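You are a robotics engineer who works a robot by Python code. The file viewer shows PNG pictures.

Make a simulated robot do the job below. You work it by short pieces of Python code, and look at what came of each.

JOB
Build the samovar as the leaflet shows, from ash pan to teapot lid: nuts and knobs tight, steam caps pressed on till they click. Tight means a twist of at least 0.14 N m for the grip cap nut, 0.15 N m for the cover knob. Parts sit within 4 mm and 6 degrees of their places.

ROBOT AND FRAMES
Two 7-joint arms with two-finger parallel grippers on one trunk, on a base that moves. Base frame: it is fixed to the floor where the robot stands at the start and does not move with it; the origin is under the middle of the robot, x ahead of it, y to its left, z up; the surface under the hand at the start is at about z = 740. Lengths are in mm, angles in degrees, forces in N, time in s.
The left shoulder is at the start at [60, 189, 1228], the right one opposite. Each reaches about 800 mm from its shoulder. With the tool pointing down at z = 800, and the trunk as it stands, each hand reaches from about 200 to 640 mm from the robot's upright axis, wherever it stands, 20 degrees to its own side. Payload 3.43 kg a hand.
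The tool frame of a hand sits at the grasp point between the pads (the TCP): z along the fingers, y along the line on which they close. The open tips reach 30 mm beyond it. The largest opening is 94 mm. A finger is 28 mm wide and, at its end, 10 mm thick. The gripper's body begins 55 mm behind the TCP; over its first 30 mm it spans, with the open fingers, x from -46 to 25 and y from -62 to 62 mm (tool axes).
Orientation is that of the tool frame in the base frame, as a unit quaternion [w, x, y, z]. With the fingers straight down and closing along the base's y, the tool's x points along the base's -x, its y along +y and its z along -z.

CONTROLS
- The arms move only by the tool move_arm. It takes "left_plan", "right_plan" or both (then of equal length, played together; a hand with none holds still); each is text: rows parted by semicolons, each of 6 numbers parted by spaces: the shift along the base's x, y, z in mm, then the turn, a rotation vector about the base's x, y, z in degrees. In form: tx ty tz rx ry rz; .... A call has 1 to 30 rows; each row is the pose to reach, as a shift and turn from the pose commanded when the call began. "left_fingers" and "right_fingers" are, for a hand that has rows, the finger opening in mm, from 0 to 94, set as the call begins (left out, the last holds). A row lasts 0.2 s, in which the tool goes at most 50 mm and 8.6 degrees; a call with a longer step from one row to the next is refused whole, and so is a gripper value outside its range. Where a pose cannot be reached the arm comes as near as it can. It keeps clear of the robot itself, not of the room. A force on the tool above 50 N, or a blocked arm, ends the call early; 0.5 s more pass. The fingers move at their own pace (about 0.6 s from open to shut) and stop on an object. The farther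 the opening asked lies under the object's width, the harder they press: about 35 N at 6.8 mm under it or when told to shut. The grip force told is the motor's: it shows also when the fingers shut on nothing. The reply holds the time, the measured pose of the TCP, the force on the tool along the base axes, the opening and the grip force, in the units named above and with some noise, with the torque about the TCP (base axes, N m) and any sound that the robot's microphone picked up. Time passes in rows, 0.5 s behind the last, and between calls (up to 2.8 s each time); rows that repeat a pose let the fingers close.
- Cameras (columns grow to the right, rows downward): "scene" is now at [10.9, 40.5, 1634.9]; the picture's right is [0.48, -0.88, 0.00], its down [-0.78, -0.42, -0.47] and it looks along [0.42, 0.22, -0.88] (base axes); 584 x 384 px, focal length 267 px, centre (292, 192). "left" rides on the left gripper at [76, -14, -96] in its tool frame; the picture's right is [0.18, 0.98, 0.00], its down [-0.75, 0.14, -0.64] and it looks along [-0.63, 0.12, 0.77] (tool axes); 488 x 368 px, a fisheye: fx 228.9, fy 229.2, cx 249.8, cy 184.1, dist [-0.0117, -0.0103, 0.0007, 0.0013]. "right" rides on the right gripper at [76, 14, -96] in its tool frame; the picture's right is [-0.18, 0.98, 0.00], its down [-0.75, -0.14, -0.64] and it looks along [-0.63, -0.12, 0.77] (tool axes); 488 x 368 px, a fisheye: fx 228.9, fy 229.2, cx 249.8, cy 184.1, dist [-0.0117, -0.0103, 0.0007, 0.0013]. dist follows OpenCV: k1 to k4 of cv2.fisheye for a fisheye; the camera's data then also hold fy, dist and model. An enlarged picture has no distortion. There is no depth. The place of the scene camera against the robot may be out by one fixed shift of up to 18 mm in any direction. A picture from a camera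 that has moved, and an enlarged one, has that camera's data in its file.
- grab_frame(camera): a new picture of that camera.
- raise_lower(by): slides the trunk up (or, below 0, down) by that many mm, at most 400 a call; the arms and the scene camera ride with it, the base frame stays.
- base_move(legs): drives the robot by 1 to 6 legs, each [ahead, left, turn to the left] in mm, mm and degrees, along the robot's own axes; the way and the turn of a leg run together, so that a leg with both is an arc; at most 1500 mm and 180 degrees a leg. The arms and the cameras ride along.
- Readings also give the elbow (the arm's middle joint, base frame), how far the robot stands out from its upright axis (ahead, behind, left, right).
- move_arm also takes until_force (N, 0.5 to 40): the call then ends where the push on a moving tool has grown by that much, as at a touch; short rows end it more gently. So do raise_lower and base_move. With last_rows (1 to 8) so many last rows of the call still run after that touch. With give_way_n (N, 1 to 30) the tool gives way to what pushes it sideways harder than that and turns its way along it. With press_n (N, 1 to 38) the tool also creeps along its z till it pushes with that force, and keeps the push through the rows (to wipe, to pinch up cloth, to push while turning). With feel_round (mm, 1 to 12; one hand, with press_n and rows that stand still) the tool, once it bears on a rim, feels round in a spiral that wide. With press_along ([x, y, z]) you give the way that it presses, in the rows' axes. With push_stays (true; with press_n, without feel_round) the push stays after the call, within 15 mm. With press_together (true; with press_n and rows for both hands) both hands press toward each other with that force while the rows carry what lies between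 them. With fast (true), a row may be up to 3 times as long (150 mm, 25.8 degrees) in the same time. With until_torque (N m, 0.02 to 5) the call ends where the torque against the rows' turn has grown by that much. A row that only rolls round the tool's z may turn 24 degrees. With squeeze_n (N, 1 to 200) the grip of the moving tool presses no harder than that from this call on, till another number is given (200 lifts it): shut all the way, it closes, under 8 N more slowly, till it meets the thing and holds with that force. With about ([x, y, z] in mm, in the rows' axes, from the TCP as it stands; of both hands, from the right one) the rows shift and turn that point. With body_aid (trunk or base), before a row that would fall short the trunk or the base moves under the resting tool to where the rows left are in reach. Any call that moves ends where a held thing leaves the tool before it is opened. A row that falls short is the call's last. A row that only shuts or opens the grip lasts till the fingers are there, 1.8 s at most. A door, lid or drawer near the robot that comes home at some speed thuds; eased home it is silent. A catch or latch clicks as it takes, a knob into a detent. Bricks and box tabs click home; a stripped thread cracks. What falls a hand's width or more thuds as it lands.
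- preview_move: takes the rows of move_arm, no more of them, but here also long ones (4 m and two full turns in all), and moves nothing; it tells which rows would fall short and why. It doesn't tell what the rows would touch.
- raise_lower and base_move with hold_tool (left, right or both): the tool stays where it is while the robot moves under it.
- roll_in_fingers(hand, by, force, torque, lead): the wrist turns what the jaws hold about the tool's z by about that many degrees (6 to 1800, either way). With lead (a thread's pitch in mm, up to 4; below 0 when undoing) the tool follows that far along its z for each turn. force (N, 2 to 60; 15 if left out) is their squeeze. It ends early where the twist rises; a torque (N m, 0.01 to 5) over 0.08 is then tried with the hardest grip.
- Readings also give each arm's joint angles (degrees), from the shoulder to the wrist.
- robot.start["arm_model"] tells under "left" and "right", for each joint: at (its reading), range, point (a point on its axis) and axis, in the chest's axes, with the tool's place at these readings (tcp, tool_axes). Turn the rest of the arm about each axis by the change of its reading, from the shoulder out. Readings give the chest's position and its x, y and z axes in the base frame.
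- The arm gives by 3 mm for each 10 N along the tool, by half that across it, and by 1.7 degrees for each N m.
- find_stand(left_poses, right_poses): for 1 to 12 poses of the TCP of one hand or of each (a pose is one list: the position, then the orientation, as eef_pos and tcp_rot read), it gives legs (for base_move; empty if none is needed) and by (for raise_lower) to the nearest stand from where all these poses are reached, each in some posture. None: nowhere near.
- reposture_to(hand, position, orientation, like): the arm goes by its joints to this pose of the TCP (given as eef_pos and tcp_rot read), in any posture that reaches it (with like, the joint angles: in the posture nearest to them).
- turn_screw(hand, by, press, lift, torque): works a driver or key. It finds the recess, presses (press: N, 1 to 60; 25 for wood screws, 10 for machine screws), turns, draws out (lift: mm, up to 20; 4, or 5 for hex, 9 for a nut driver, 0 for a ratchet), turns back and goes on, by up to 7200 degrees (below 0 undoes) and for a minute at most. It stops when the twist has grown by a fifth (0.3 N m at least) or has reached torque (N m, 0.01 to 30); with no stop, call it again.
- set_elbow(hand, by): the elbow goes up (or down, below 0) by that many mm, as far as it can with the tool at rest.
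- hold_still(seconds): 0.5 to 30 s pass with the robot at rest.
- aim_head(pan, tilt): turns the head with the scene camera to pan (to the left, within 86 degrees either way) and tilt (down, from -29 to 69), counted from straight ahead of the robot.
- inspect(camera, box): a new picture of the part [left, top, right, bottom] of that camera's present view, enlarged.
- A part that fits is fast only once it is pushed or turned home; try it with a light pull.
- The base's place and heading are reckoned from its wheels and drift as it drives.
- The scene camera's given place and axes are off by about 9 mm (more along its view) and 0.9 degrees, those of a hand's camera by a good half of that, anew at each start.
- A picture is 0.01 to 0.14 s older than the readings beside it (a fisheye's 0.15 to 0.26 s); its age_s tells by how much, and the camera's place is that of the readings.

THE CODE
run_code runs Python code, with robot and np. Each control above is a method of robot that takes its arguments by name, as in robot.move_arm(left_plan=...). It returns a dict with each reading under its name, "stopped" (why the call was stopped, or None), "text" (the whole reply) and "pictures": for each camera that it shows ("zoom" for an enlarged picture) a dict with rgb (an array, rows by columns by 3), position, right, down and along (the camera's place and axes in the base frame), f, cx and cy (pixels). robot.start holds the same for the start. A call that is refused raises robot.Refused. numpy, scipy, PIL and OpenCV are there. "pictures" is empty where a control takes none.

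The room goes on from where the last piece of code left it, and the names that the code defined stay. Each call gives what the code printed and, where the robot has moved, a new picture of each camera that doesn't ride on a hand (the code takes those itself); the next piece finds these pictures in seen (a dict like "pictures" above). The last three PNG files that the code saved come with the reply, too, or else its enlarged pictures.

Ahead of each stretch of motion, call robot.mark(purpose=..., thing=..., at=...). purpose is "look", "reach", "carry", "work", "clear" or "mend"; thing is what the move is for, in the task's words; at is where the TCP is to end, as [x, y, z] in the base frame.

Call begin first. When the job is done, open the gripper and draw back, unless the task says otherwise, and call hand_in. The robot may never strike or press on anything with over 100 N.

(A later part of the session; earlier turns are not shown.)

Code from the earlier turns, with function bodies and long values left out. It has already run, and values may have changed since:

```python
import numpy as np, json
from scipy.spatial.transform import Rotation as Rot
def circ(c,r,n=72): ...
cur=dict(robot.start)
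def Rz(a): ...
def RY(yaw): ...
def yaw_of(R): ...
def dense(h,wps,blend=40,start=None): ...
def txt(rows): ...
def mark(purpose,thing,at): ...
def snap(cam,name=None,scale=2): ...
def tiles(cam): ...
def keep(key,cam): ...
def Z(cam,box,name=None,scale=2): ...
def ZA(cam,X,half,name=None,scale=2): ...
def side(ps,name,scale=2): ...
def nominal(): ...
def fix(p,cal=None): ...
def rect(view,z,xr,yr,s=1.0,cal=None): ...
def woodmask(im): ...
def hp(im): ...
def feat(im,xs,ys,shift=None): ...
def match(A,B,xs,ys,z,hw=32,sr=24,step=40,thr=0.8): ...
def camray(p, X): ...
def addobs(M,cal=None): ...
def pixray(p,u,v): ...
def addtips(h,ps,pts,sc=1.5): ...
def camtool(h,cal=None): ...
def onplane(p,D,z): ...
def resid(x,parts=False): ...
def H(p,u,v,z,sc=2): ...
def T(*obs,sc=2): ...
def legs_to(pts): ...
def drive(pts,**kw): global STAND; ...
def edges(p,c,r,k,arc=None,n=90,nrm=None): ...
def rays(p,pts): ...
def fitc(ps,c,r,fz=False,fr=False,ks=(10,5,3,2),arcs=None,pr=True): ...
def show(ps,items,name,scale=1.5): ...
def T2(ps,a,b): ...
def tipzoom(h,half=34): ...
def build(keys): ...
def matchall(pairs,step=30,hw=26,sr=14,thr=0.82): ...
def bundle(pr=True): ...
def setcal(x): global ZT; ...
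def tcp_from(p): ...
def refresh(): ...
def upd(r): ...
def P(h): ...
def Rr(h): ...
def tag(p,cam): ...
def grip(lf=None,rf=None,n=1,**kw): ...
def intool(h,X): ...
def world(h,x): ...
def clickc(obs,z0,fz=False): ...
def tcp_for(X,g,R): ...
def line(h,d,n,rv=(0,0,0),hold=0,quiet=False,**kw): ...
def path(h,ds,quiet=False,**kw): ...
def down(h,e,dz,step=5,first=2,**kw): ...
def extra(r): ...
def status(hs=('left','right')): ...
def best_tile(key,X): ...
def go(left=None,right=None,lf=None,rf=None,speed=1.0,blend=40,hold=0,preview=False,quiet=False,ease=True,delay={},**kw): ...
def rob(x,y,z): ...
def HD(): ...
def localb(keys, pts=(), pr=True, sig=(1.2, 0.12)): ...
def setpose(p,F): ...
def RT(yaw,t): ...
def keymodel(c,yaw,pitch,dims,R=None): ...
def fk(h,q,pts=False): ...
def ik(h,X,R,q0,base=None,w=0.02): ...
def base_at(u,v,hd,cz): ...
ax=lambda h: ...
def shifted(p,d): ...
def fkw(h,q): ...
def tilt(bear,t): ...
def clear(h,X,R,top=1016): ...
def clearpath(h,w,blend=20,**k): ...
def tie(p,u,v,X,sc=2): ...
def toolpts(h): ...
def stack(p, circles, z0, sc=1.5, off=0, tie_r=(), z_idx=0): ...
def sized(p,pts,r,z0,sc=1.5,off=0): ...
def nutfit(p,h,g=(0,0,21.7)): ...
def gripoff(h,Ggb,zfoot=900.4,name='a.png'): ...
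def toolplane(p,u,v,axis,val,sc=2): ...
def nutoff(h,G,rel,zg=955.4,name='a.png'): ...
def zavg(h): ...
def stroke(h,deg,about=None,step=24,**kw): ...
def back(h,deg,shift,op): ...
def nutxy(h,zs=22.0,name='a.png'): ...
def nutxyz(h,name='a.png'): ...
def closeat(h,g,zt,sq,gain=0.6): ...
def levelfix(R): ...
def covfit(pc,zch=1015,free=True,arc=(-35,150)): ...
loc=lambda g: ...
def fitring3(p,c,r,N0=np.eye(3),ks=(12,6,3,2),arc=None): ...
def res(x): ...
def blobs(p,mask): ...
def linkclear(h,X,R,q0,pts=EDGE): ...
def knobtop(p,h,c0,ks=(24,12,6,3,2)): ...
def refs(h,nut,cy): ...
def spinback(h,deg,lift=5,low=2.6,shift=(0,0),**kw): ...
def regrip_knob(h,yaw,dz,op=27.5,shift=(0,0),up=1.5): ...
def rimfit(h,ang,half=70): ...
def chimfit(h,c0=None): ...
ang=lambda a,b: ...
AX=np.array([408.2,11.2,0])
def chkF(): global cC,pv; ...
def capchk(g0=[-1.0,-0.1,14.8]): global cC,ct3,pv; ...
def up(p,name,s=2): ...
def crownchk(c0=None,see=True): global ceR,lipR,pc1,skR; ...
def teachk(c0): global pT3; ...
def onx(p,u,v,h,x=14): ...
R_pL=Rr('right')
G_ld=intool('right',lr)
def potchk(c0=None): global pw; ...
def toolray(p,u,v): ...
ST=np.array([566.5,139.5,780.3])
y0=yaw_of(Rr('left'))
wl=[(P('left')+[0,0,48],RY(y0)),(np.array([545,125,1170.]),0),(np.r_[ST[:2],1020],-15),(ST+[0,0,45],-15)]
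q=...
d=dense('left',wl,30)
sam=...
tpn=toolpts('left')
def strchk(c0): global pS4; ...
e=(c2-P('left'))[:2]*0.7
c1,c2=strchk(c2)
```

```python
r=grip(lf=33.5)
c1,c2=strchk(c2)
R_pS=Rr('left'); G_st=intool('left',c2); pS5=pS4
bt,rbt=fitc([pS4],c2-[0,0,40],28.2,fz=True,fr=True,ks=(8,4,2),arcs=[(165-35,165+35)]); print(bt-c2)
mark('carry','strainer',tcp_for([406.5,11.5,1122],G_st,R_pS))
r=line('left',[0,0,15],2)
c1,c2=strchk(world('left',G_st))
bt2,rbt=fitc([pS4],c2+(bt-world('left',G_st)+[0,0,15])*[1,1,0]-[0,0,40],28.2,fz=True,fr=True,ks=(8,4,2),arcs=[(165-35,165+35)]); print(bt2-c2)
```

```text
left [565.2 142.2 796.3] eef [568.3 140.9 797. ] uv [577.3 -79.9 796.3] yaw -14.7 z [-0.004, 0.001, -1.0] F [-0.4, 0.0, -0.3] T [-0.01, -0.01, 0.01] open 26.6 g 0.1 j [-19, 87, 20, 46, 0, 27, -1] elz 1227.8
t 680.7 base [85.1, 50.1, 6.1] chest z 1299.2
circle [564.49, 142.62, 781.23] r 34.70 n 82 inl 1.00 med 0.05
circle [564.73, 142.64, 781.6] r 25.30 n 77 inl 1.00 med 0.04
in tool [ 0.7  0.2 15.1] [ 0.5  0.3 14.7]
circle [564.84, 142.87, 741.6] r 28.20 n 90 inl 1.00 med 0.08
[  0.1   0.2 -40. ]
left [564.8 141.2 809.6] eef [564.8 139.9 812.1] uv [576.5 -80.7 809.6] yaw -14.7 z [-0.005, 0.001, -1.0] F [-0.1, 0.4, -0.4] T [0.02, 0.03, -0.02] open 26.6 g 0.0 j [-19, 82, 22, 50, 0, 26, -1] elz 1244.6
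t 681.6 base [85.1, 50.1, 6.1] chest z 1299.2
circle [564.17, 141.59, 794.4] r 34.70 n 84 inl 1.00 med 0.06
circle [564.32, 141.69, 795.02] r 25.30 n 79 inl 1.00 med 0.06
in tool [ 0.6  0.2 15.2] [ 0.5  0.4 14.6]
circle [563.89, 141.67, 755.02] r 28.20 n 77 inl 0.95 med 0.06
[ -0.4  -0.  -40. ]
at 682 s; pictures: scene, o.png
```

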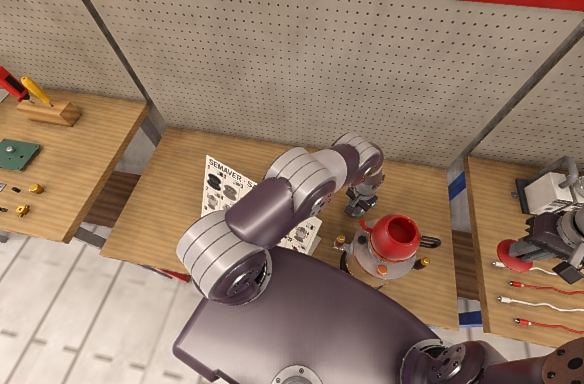

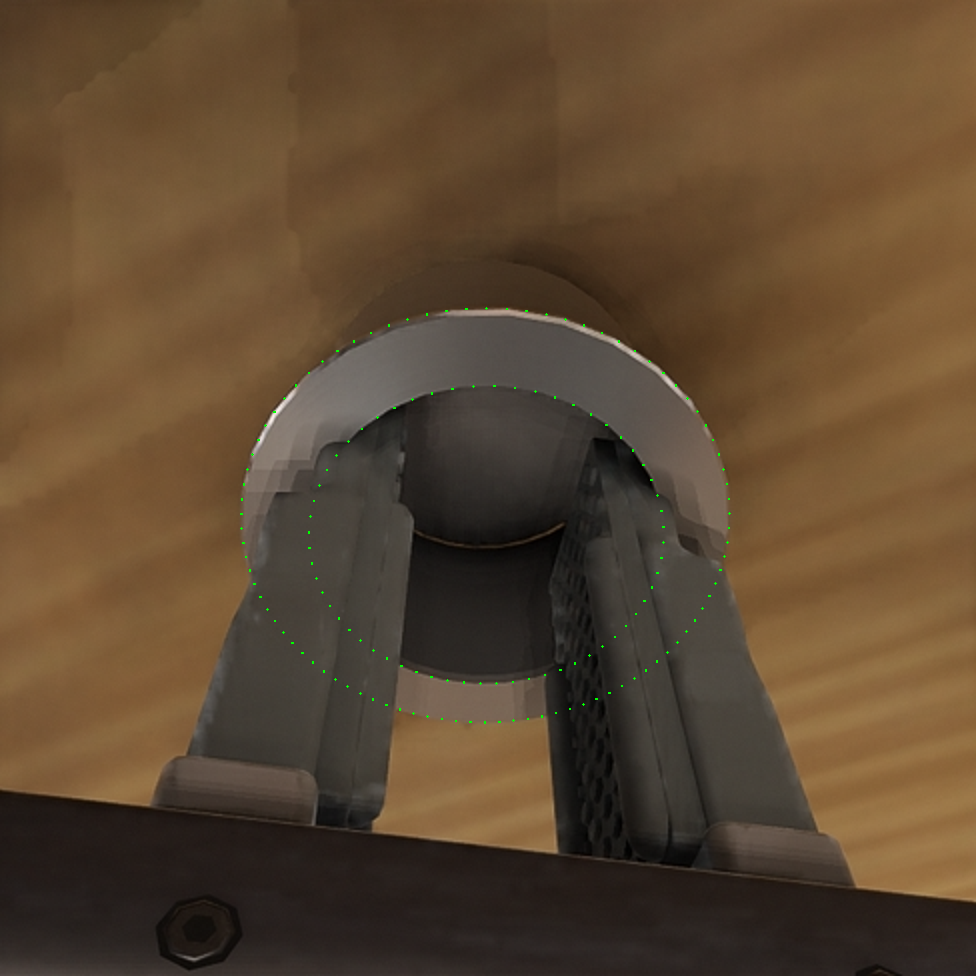

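```python
TM=np.array([406.3,11.8,1119.8])
Rs_=Rz(15)*R_pS
Xs_=tcp_for(TM+[0,0,55],G_st,Rs_); print(Xs_)
wl=[(np.array([562,138,1090.]),R_pS),(np.array([520,105,1205.]),Rz(5)*R_pS),(Xs_+[25,20,12],Rs_),(Xs_,Rs_)]
d=dense('left',wl,30)
stp=np.vstack([circ([0,0,15],35,16),circ([0,0,55],29,16),toolpts('left')])
print([int(np.linalg.norm((d[0][i]+d[1][i].apply(stp))[:,None]-sam[None],axis=2).min()) for i in range(0,600,30)])
t=go(left=wl,blend=30,speed=0.85,preview=True)
if 'every row' in t:
    r=go(left=wl,blend=30,speed=0.85)
    pM=ZA('left',TM+[0,0,20],100,'pM.png'); sM=ZA('scene',AX+[0,0,1100],45,'sM.png')
```

```text
[ 406.8   11.5 1189.5]
[51, 49, 51, 47, 52, 56, 71, 75, 78, 84, 90, 96, 90, 85, 80, 71, 50, 30, 26, 21]
15 every row is in reach
left [ 408.2   11.4 1190.2] eef [ 408.9   11.1 1191. ] uv [ 382.7 -142.3 1190.2] yaw 0.2 z [-0.004, -0.001, -1.0] F [-0.3, 0.3, 0.4] T [-0.01, 0.0, 0.0] open 26.5 g 0.1 j [-45, 11, 25, 100, 0, 45, 39] elz 1565.7
t 687.8 base [85.1, 50.1, 6.1] chest z 1299.3
at 689 s; pictures: scene, pM.png, sM.png
```

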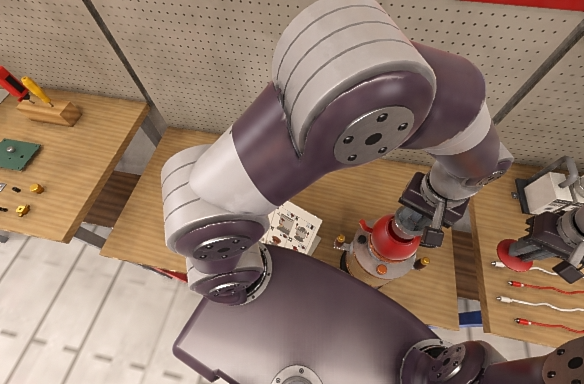

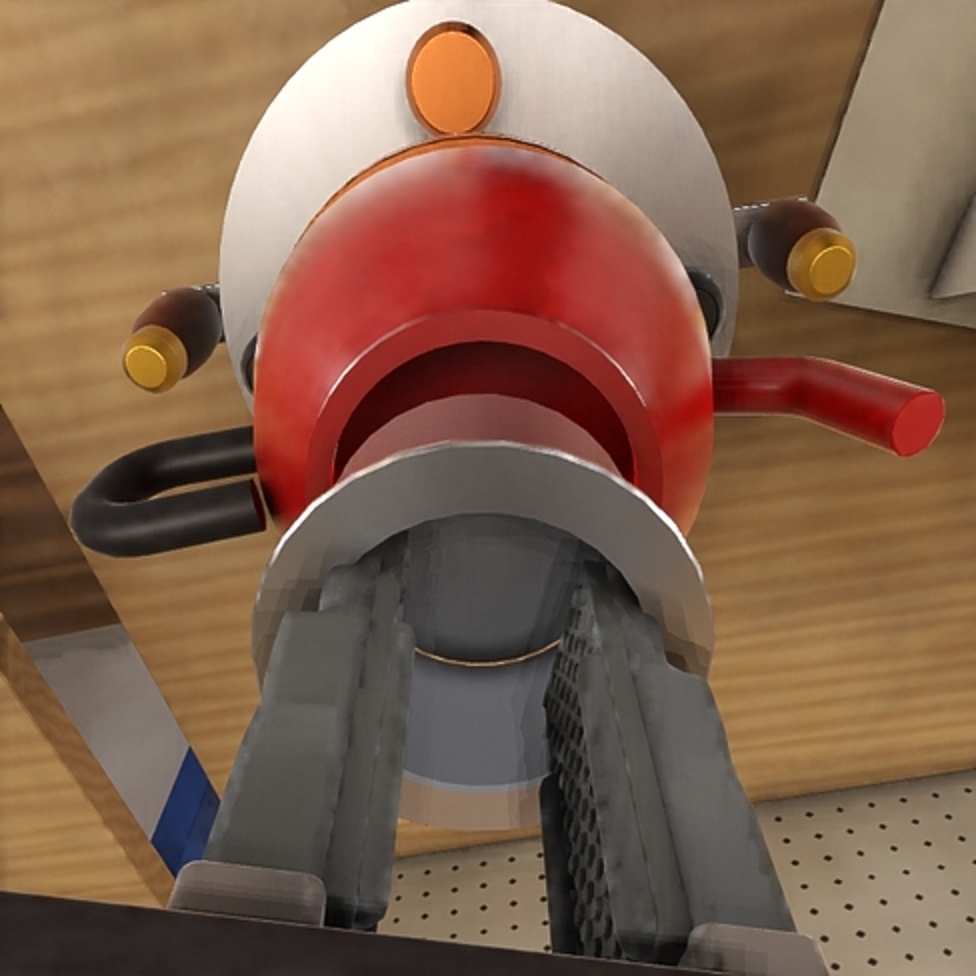

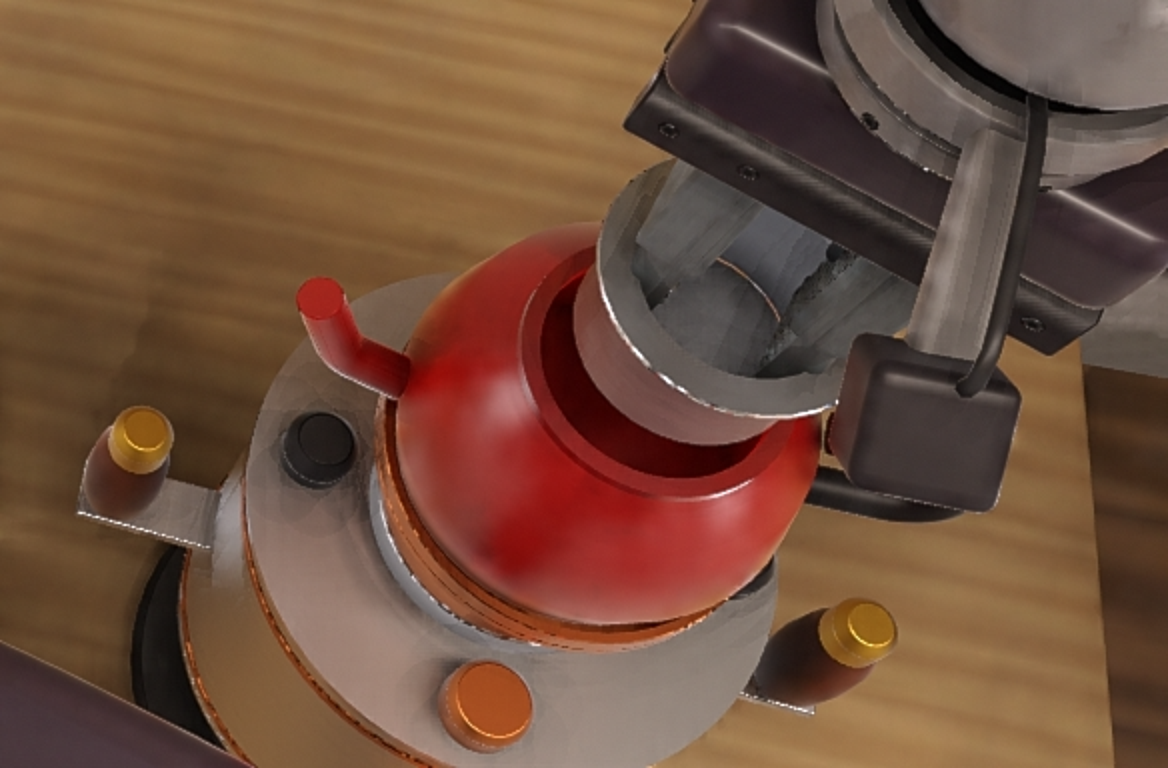

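```python
def mouthchk(m0,grab=True,span=75):
    global pM
    if grab: pM=ZA('left',TM+[0,0,20],100)
    cy=yaw_of(Rr('left'))+180
    m,_=fitc([pM],m0,30.65,fz=True,fr=True,ks=(12,6,3),arcs=[(cy-50,cy+50)],pr=False)
    m,_=fitc([pM],m,30.65,fr=True,ks=(3,2),arcs=[(cy-span,cy+span)])
    f0=world('left',G_st)
    f,_=fitc([pM],f0,25.3,fz=True,fr=True,ks=(6,3,2),arcs=[(cy-35,cy+35)])
    b,_=fitc([pM],f0-[0,0,40],28.2,fz=True,fr=True,ks=(8,4,2),arcs=[(cy-45,cy+45)])
    print('e foot',(m-b).round(2),'e flange',(m-f).round(2))
    show([pM],[circ(m,30.65,90),circ(f,25.3,60),circ(b,28.2,60)],'o.png',2); return m,f,b
m0,_=clickc([(pM,[(333,470),(355,405),(410,360),(480,342),(560,360),(615,410),(635,470)],2)],1120,fz=True)
m,f,b=mouthchk(m0,False)
ms,_=fitc([sM],TM,30.65,fz=True,fr=True,ks=(6,3,2),arcs=[(90,230)])
bs,_=fitc([sM],TM+[0,0,b[2]-m[2]],28.2,fz=True,fr=True,ks=(8,4,2),arcs=[(100,220)])
print('scene e',ms-bs)
show([sM],[circ(ms,30.65,90),circ(bs,28.2,60)],'o2.png',2)
```

```text
click [405.11, 11.63, 1120.0, 30.46] 0.38
circle [405.52, 11.72, 1119.22] r 30.65 n 90 inl 0.98 med 0.08
circle [407.7, 11.67, 1175.51] r 25.30 n 90 inl 1.00 med 0.03
circle [407.21, 11.69, 1135.51] r 28.20 n 90 inl 1.00 med 0.08
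e foot [ -1.7   0.  -16.3] e flange [ -2.2   0.1 -56.3]
circle [406.5, 11.79, 1119.8] r 30.65 n 90 inl 1.00 med 0.00
circle [408.2, 11.49, 1136.08] r 28.20 n 90 inl 1.00 med 0.13
scene e [ -1.7   0.3 -16.3]
at 689 s; pictures: o.png, o2.png
```

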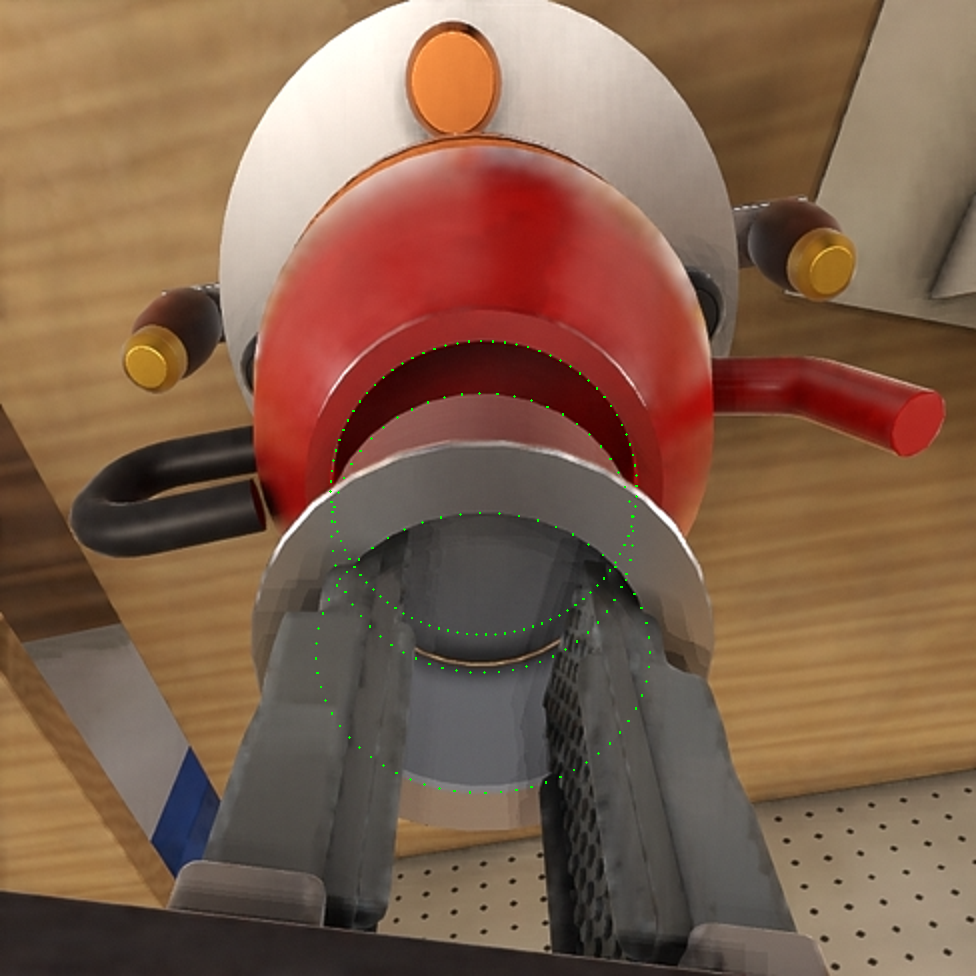

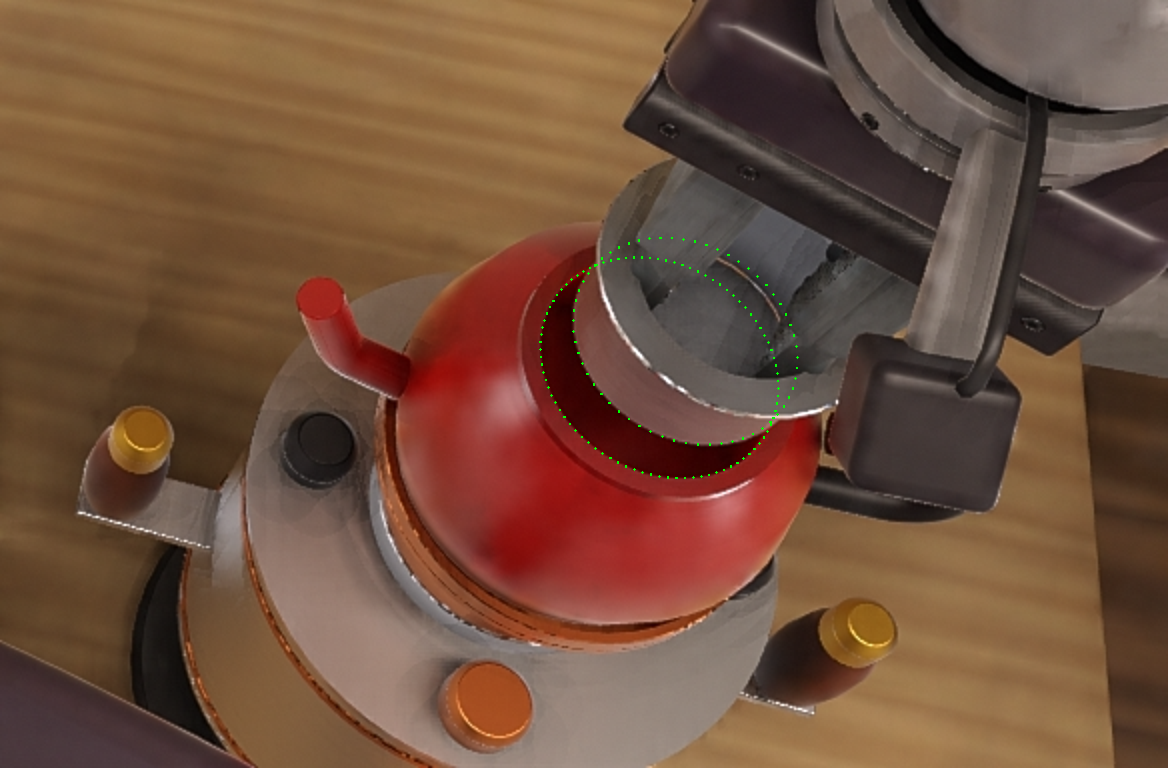

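```python
down('left',[-1.6,0.1],13,step=4.4,first=2)
m,f,b=mouthchk(m,span=50)
```

```text
left [ 408.    10.7 1177.7] eef [ 408.4    9.9 1179.8] uv [ 382.3 -142.9 1177.7] yaw 0.0 z [-0.005, -0.002, -1.0] F [-0.3, 0.5, -1.0] T [-0.02, 0.03, 0.01] open 26.6 g 0.0 j [-45, 12, 26, 100, 0, 43, 39] elz 1558.9
t 691.8 base [85.1, 50.1, 6.1] chest z 1299.3
circle [404.83, 11.0, 1121.33] r 30.65 n 90 inl 1.00 med 0.02
circle [407.9, 10.44, 1163.01] r 25.30 n 90 inl 1.00 med 0.06
circle [407.24, 10.42, 1123.01] r 28.20 n 90 inl 1.00 med 0.09
e foot [-2.4  0.6 -1.7] e flange [ -3.1   0.6 -41.7]
at 692 s; pictures: scene, o.png
```

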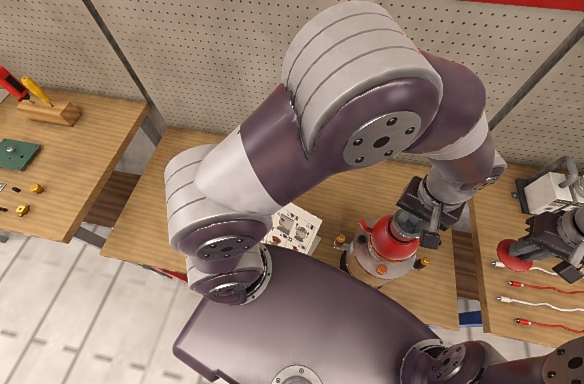

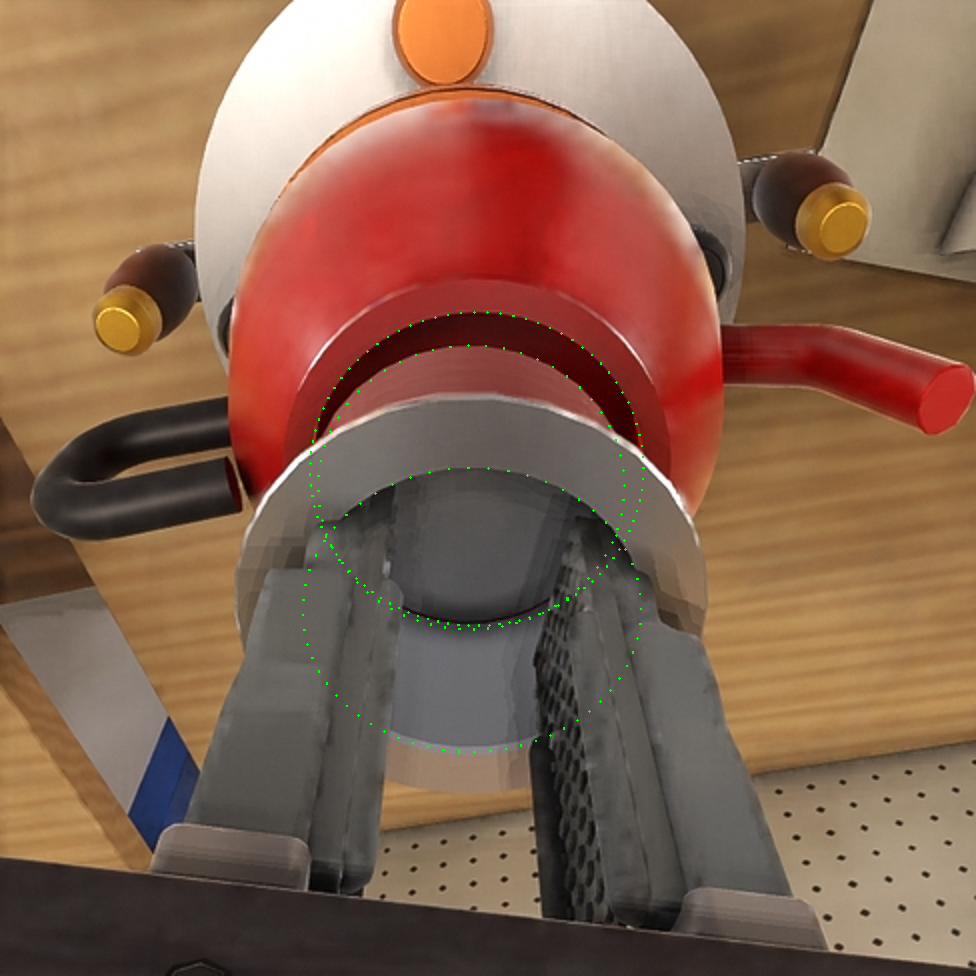

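```python
path('left',[[-2.0,0.5,0]])
m,f,b=mouthchk(m,span=55)
def scenechk():
    global sM
    sM=ZA('scene',AX+[0,0,1100],40)
    ms,_=fitc([sM],TM,30.65,fz=True,fr=True,ks=(6,3,2),arcs=[(110,220)],pr=False)
    fs,_=fitc([sM],TM+[0,0,f[2]-m[2]],34.7,fz=True,fr=True,ks=(8,4,2),arcs=[(70,220)],pr=False)
    print('scene: mouth',ms,'e flange',(ms-fs).round(2))
    show([sM],[circ(ms,30.65,90),circ(fs,34.7,90)],'o2.png',2)
scenechk()
```

```text
left [ 404.7   11.3 1178.4] eef [ 405.5   11.3 1177.9] uv [ 379.5 -141.1 1178.4] yaw 0.1 z [-0.004, -0.002, -1.0] F [-0.9, 0.8, -0.8] T [0.01, -0.02, 0.0] open 26.6 g 0.0 j [-46, 11, 26, 100, 0, 43, 40] elz 1562.1
t 694.4 base [85.1, 50.1, 6.1] chest z 1299.3
circle [408.14, 12.03, 1118.3] r 30.65 n 90 inl 0.99 med 0.06
circle [404.42, 11.5, 1163.71] r 25.30 n 90 inl 1.00 med 0.06
circle [403.96, 11.47, 1123.71] r 28.20 n 90 inl 1.00 med 0.08
e foot [ 4.2  0.6 -5.4] e flange [  3.7   0.5 -45.4]
scene: mouth [ 406.5   11.8 1119.8] e flange [  2.2   0.3 -45.4]
at 695 s; pictures: scene, o.png, o2.png
```

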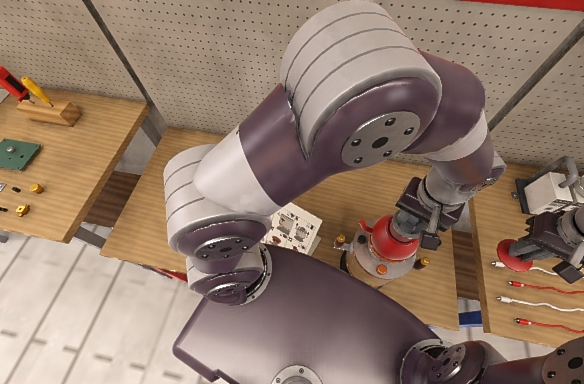

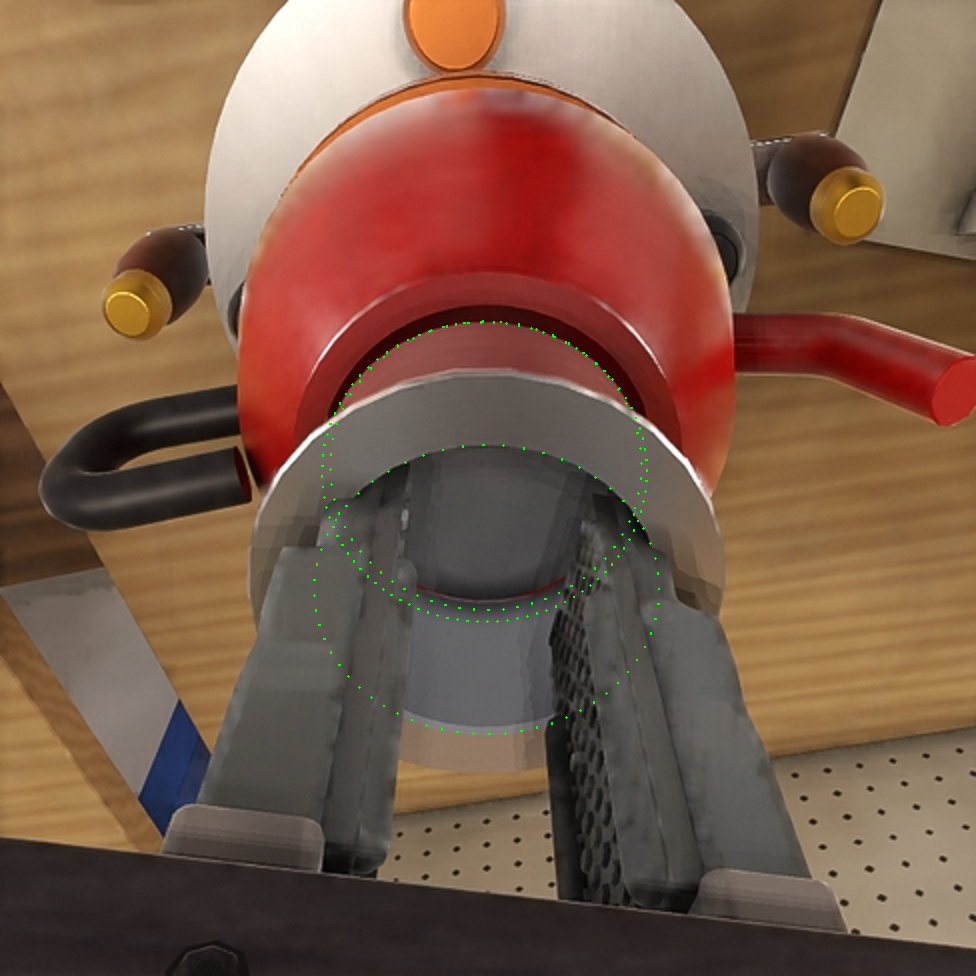

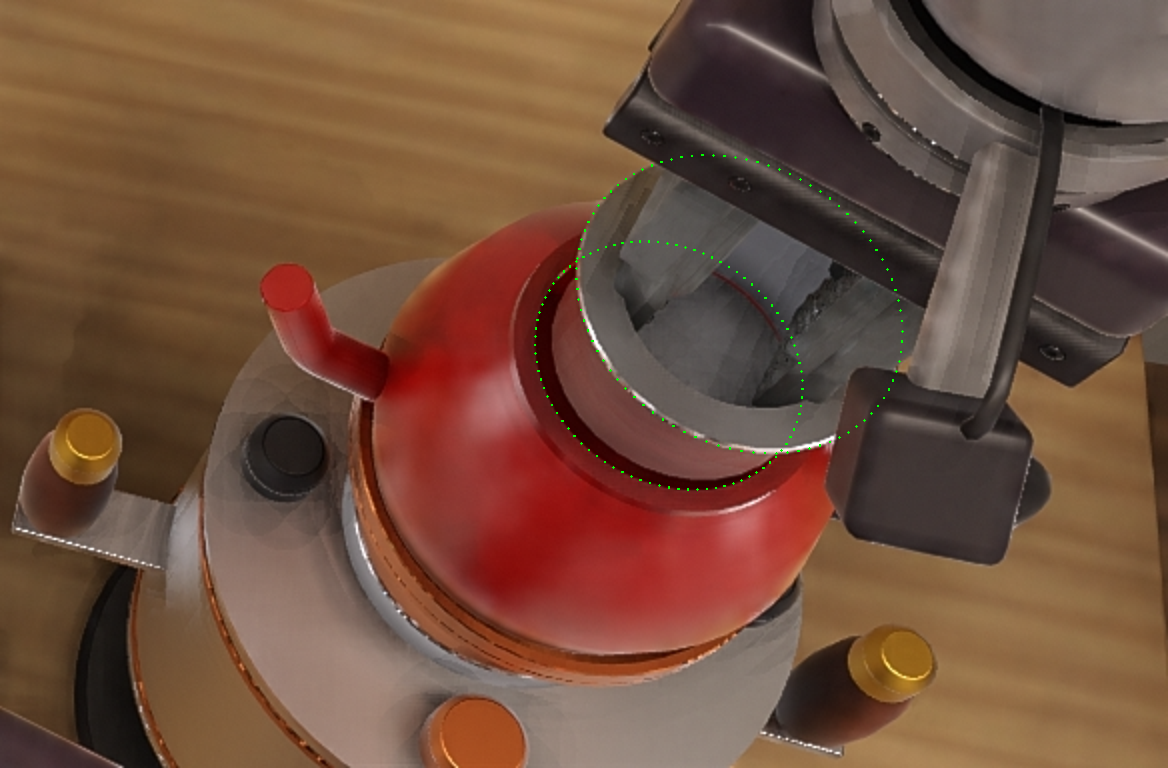

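```python
m0,r0_=clickc([(pM,[(328,412),(360,358),(420,317),(487,305),(560,320),(615,360),(645,412)],2)],1120,fz=True)
m,_=fitc([pM],m0,30.65,fz=True,fr=True,ks=(2,2),arcs=[(180-60,180+60)])
m,_=fitc([pM],m,30.65,fz=False,fr=True,ks=(2,),arcs=[(180-65,180+65)])
print(m-b,m-f)
scenechk()
```

```text
click [404.93, 11.75, 1120.0, 30.82] 0.11
circle [404.8, 11.93, 1120.0] r 30.65 n 90 inl 0.98 med 0.04
circle [404.51, 11.83, 1121.12] r 30.65 n 88 inl 0.99 med 0.03
[ 0.6  0.4 -2.6] [  0.1   0.3 -42.6]
scene: mouth [ 406.5   11.8 1119.8] e flange [  0.7   0.6 -42.6]
at 697 s; pictures: o2.png
```

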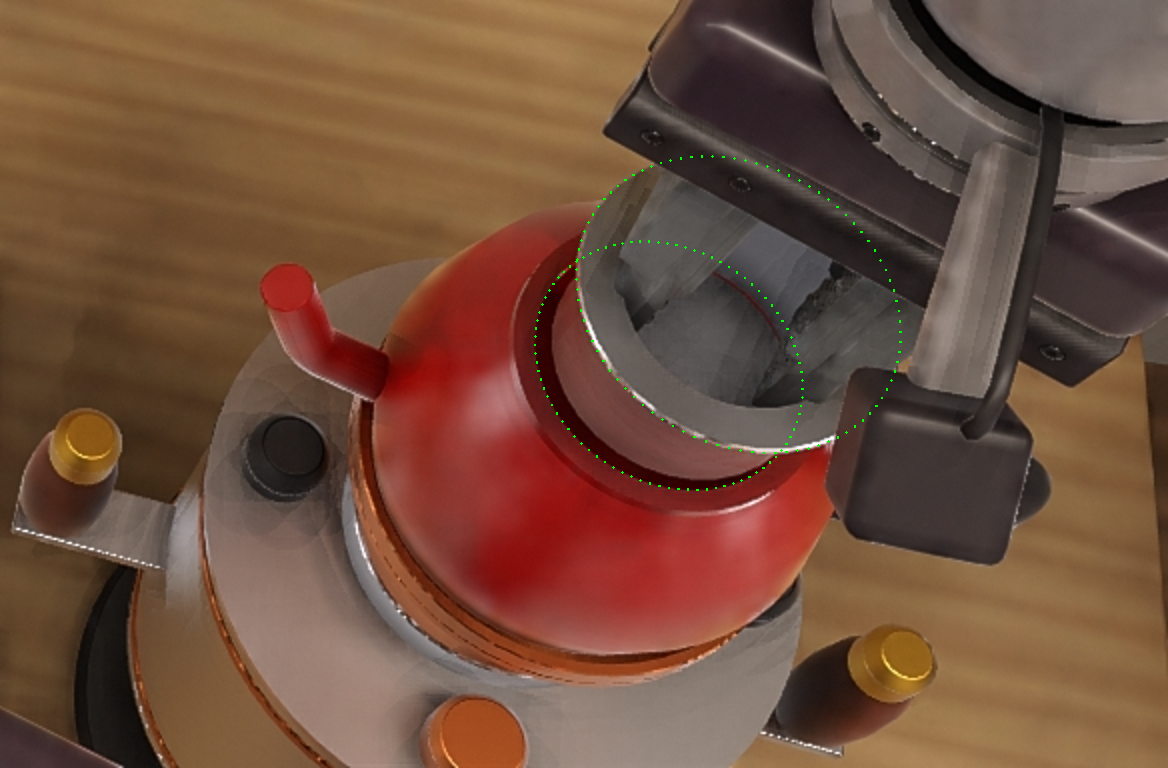

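```python
ce0=None
r=down('left',[-0.3,0.3],46,step=3,first=2,until_force=3)
pM=ZA('left',TM+[-10,0,-10],125); cy=180
f,_=fitc([pM],world('left',G_st),25.3,fz=True,fr=True,ks=(6,3,2),arcs=[(cy-35,cy+35)])
ce,_=fitc([pM],AX+[-2,0,983],82.7,fz=True,fr=True,ks=(14,6,3),arcs=[(cy-60,cy+60)],pr=False)
ce,_=fitc([pM],ce,82.7,fr=True,ks=(3,2),arcs=[(cy-70,cy+70)])
print(f-ce, intool('left',f))
show([pM],[circ(f,25.3,60),circ(ce,82.7,150)],'o.png',2)
sM=ZA('scene',AX+[0,0,1100],40,'sM.png')
```

```text
>> stopped in row 16 (left hand): the force on the tool changed by as much as was asked; the commanded pose now lies on the row's line, as far along as the tool got
left [ 405.6   11.4 1136. ] eef [ 405.8   10.5 1136. ] uv [ 380.4 -141.4 1136. ] yaw 0.1 z [-0.004, -0.001, -1.0] F [-0.2, 0.3, -0.6] T [0.0, 0.01, 0.05] open 26.6 g 0.0 j [-46, 15, 29, 100, 0, 36, 40] elz 1542.0
t 703.0 base [85.1, 50.1, 6.1] chest z 1299.3
circle [405.21, 11.76, 1121.28] r 25.30 n 90 inl 1.00 med 0.10
circle [405.76, 11.41, 982.95] r 82.70 n 90 inl 0.99 med 0.01
[ -0.6   0.4 138.3] [ 0.4  0.3 14.7]
at 704 s; pictures: scene, o.png, sM.png
```

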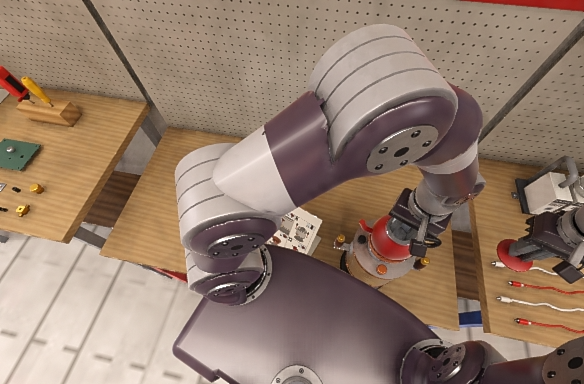

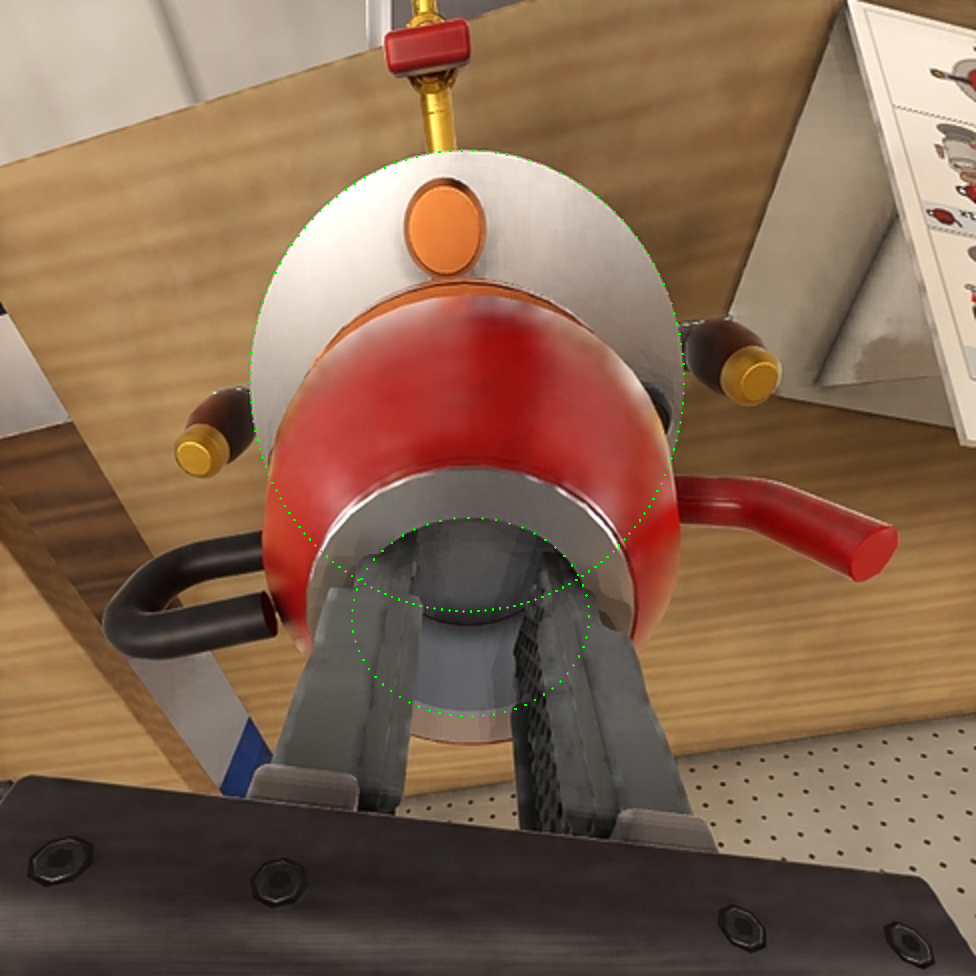

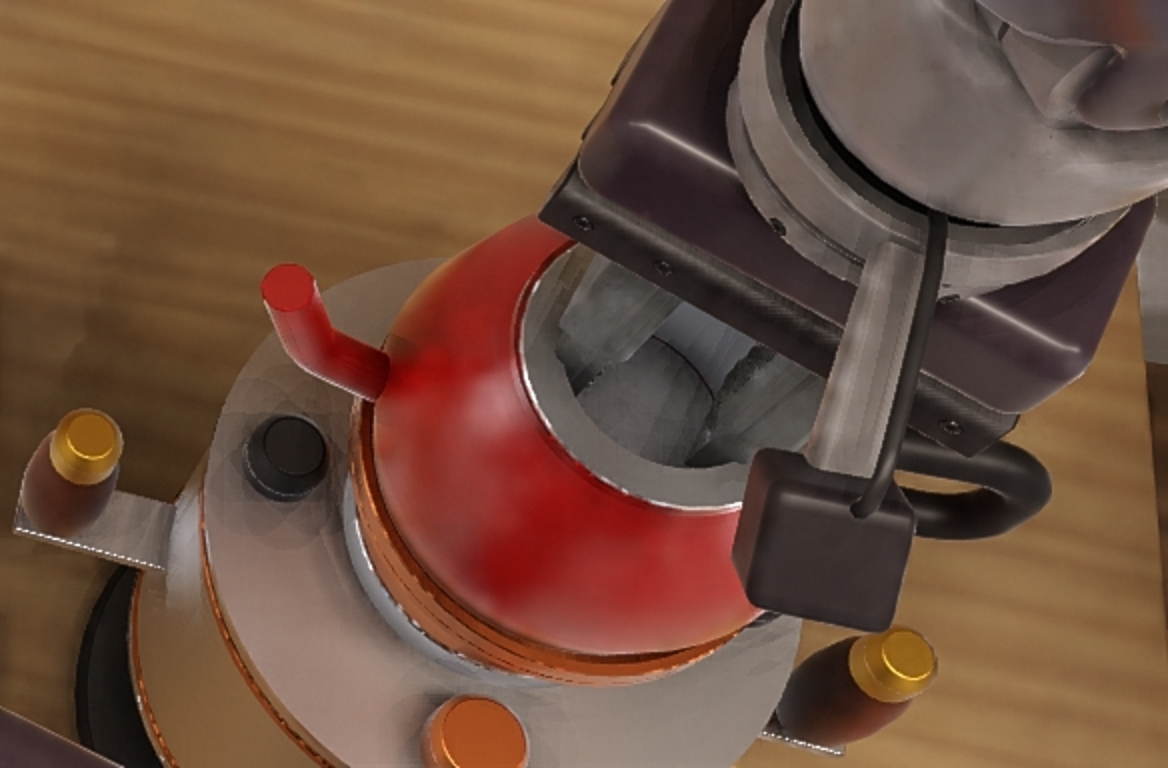

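```python
FL=np.array([406.3,11.8,1121.4])
Rl_=Rz(10-yaw_of(R_pL))*R_pL
Xl=tcp_for(FL+[0,0,22],G_ld,Rl_); print(Xl)
mark('clear','strainer',P('left')+[0,0,40])
r=path('left',[[0,0,0],[0,0,12],[0,0,40]],left_fingers=8)
wl=[(np.array([420,70,1190.]),0),(np.array([470,260,1170.]),0)]
wr=[(np.array([465,-140,1198.]),Rl_),(Xl+[12,-30,12],Rl_),(Xl,Rl_)]
t=go(left=wl,right=wr,blend=30,delay={'right':4},speed=0.9,preview=True)
if 'every row' in t:
    mark('carry','teapot lid',Xl)
    r=go(left=wl,right=wr,blend=30,delay={'right':4},speed=0.9,lf=80)
    pL5=ZA('right',FL+[0,0,10],100,'pL5.png'); sL5=ZA('scene',AX+[0,0,1100],40,'sL5.png'); lL5=ZA('left',FL,50,'lL5.png')
```

```text
[ 406.9   11.9 1183.6]
left [ 404.4   11.3 1177.6] eef [ 403.9   11.9 1178.4] uv [ 379.2 -141.  1177.6] yaw 0.1 z [-0.006, -0.001, -1.0] F [0.1, 0.0, -0.3] T [-0.01, -0.03, -0.03] open 8.6 g 0.1 j [-46, 11, 26, 100, 0, 43, 40] elz 1560.5
t 706.0 base [85.1, 50.1, 6.1] chest z 1299.3
12 every row is in reach
left [ 472.2  262.2 1169.8] eef [ 473.1  261.1 1169.6] uv [ 536.    66.2 1169.8] yaw 0.2 z [0.002, -0.004, -1.0] F [-0.1, 0.5, -0.3] T [0.01, -0.02, 0.01] open 80.5 g 0.0 j [-3, 8, 30, 102, 0, 39, -3] elz 1559.6
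right [ 405.5   14.4 1182. ] eef [ 404.2   15.5 1181.2] uv [ 381.4 -138.5 1182. ] yaw 9.9 z [-0.003, 0.005, -1.0] F [0.3, 0.6, -0.4] T [0.0, 0.0, 0.02] open 14.7 g 20.8 j [-25, -3, 29, 118, 1, 36, 21] elz 1588.0
t 709.5 base [85.1, 50.1, 6.1] chest z 1301.1
at 710 s; pictures: scene, pL5.png, sL5.png, lL5.png
```

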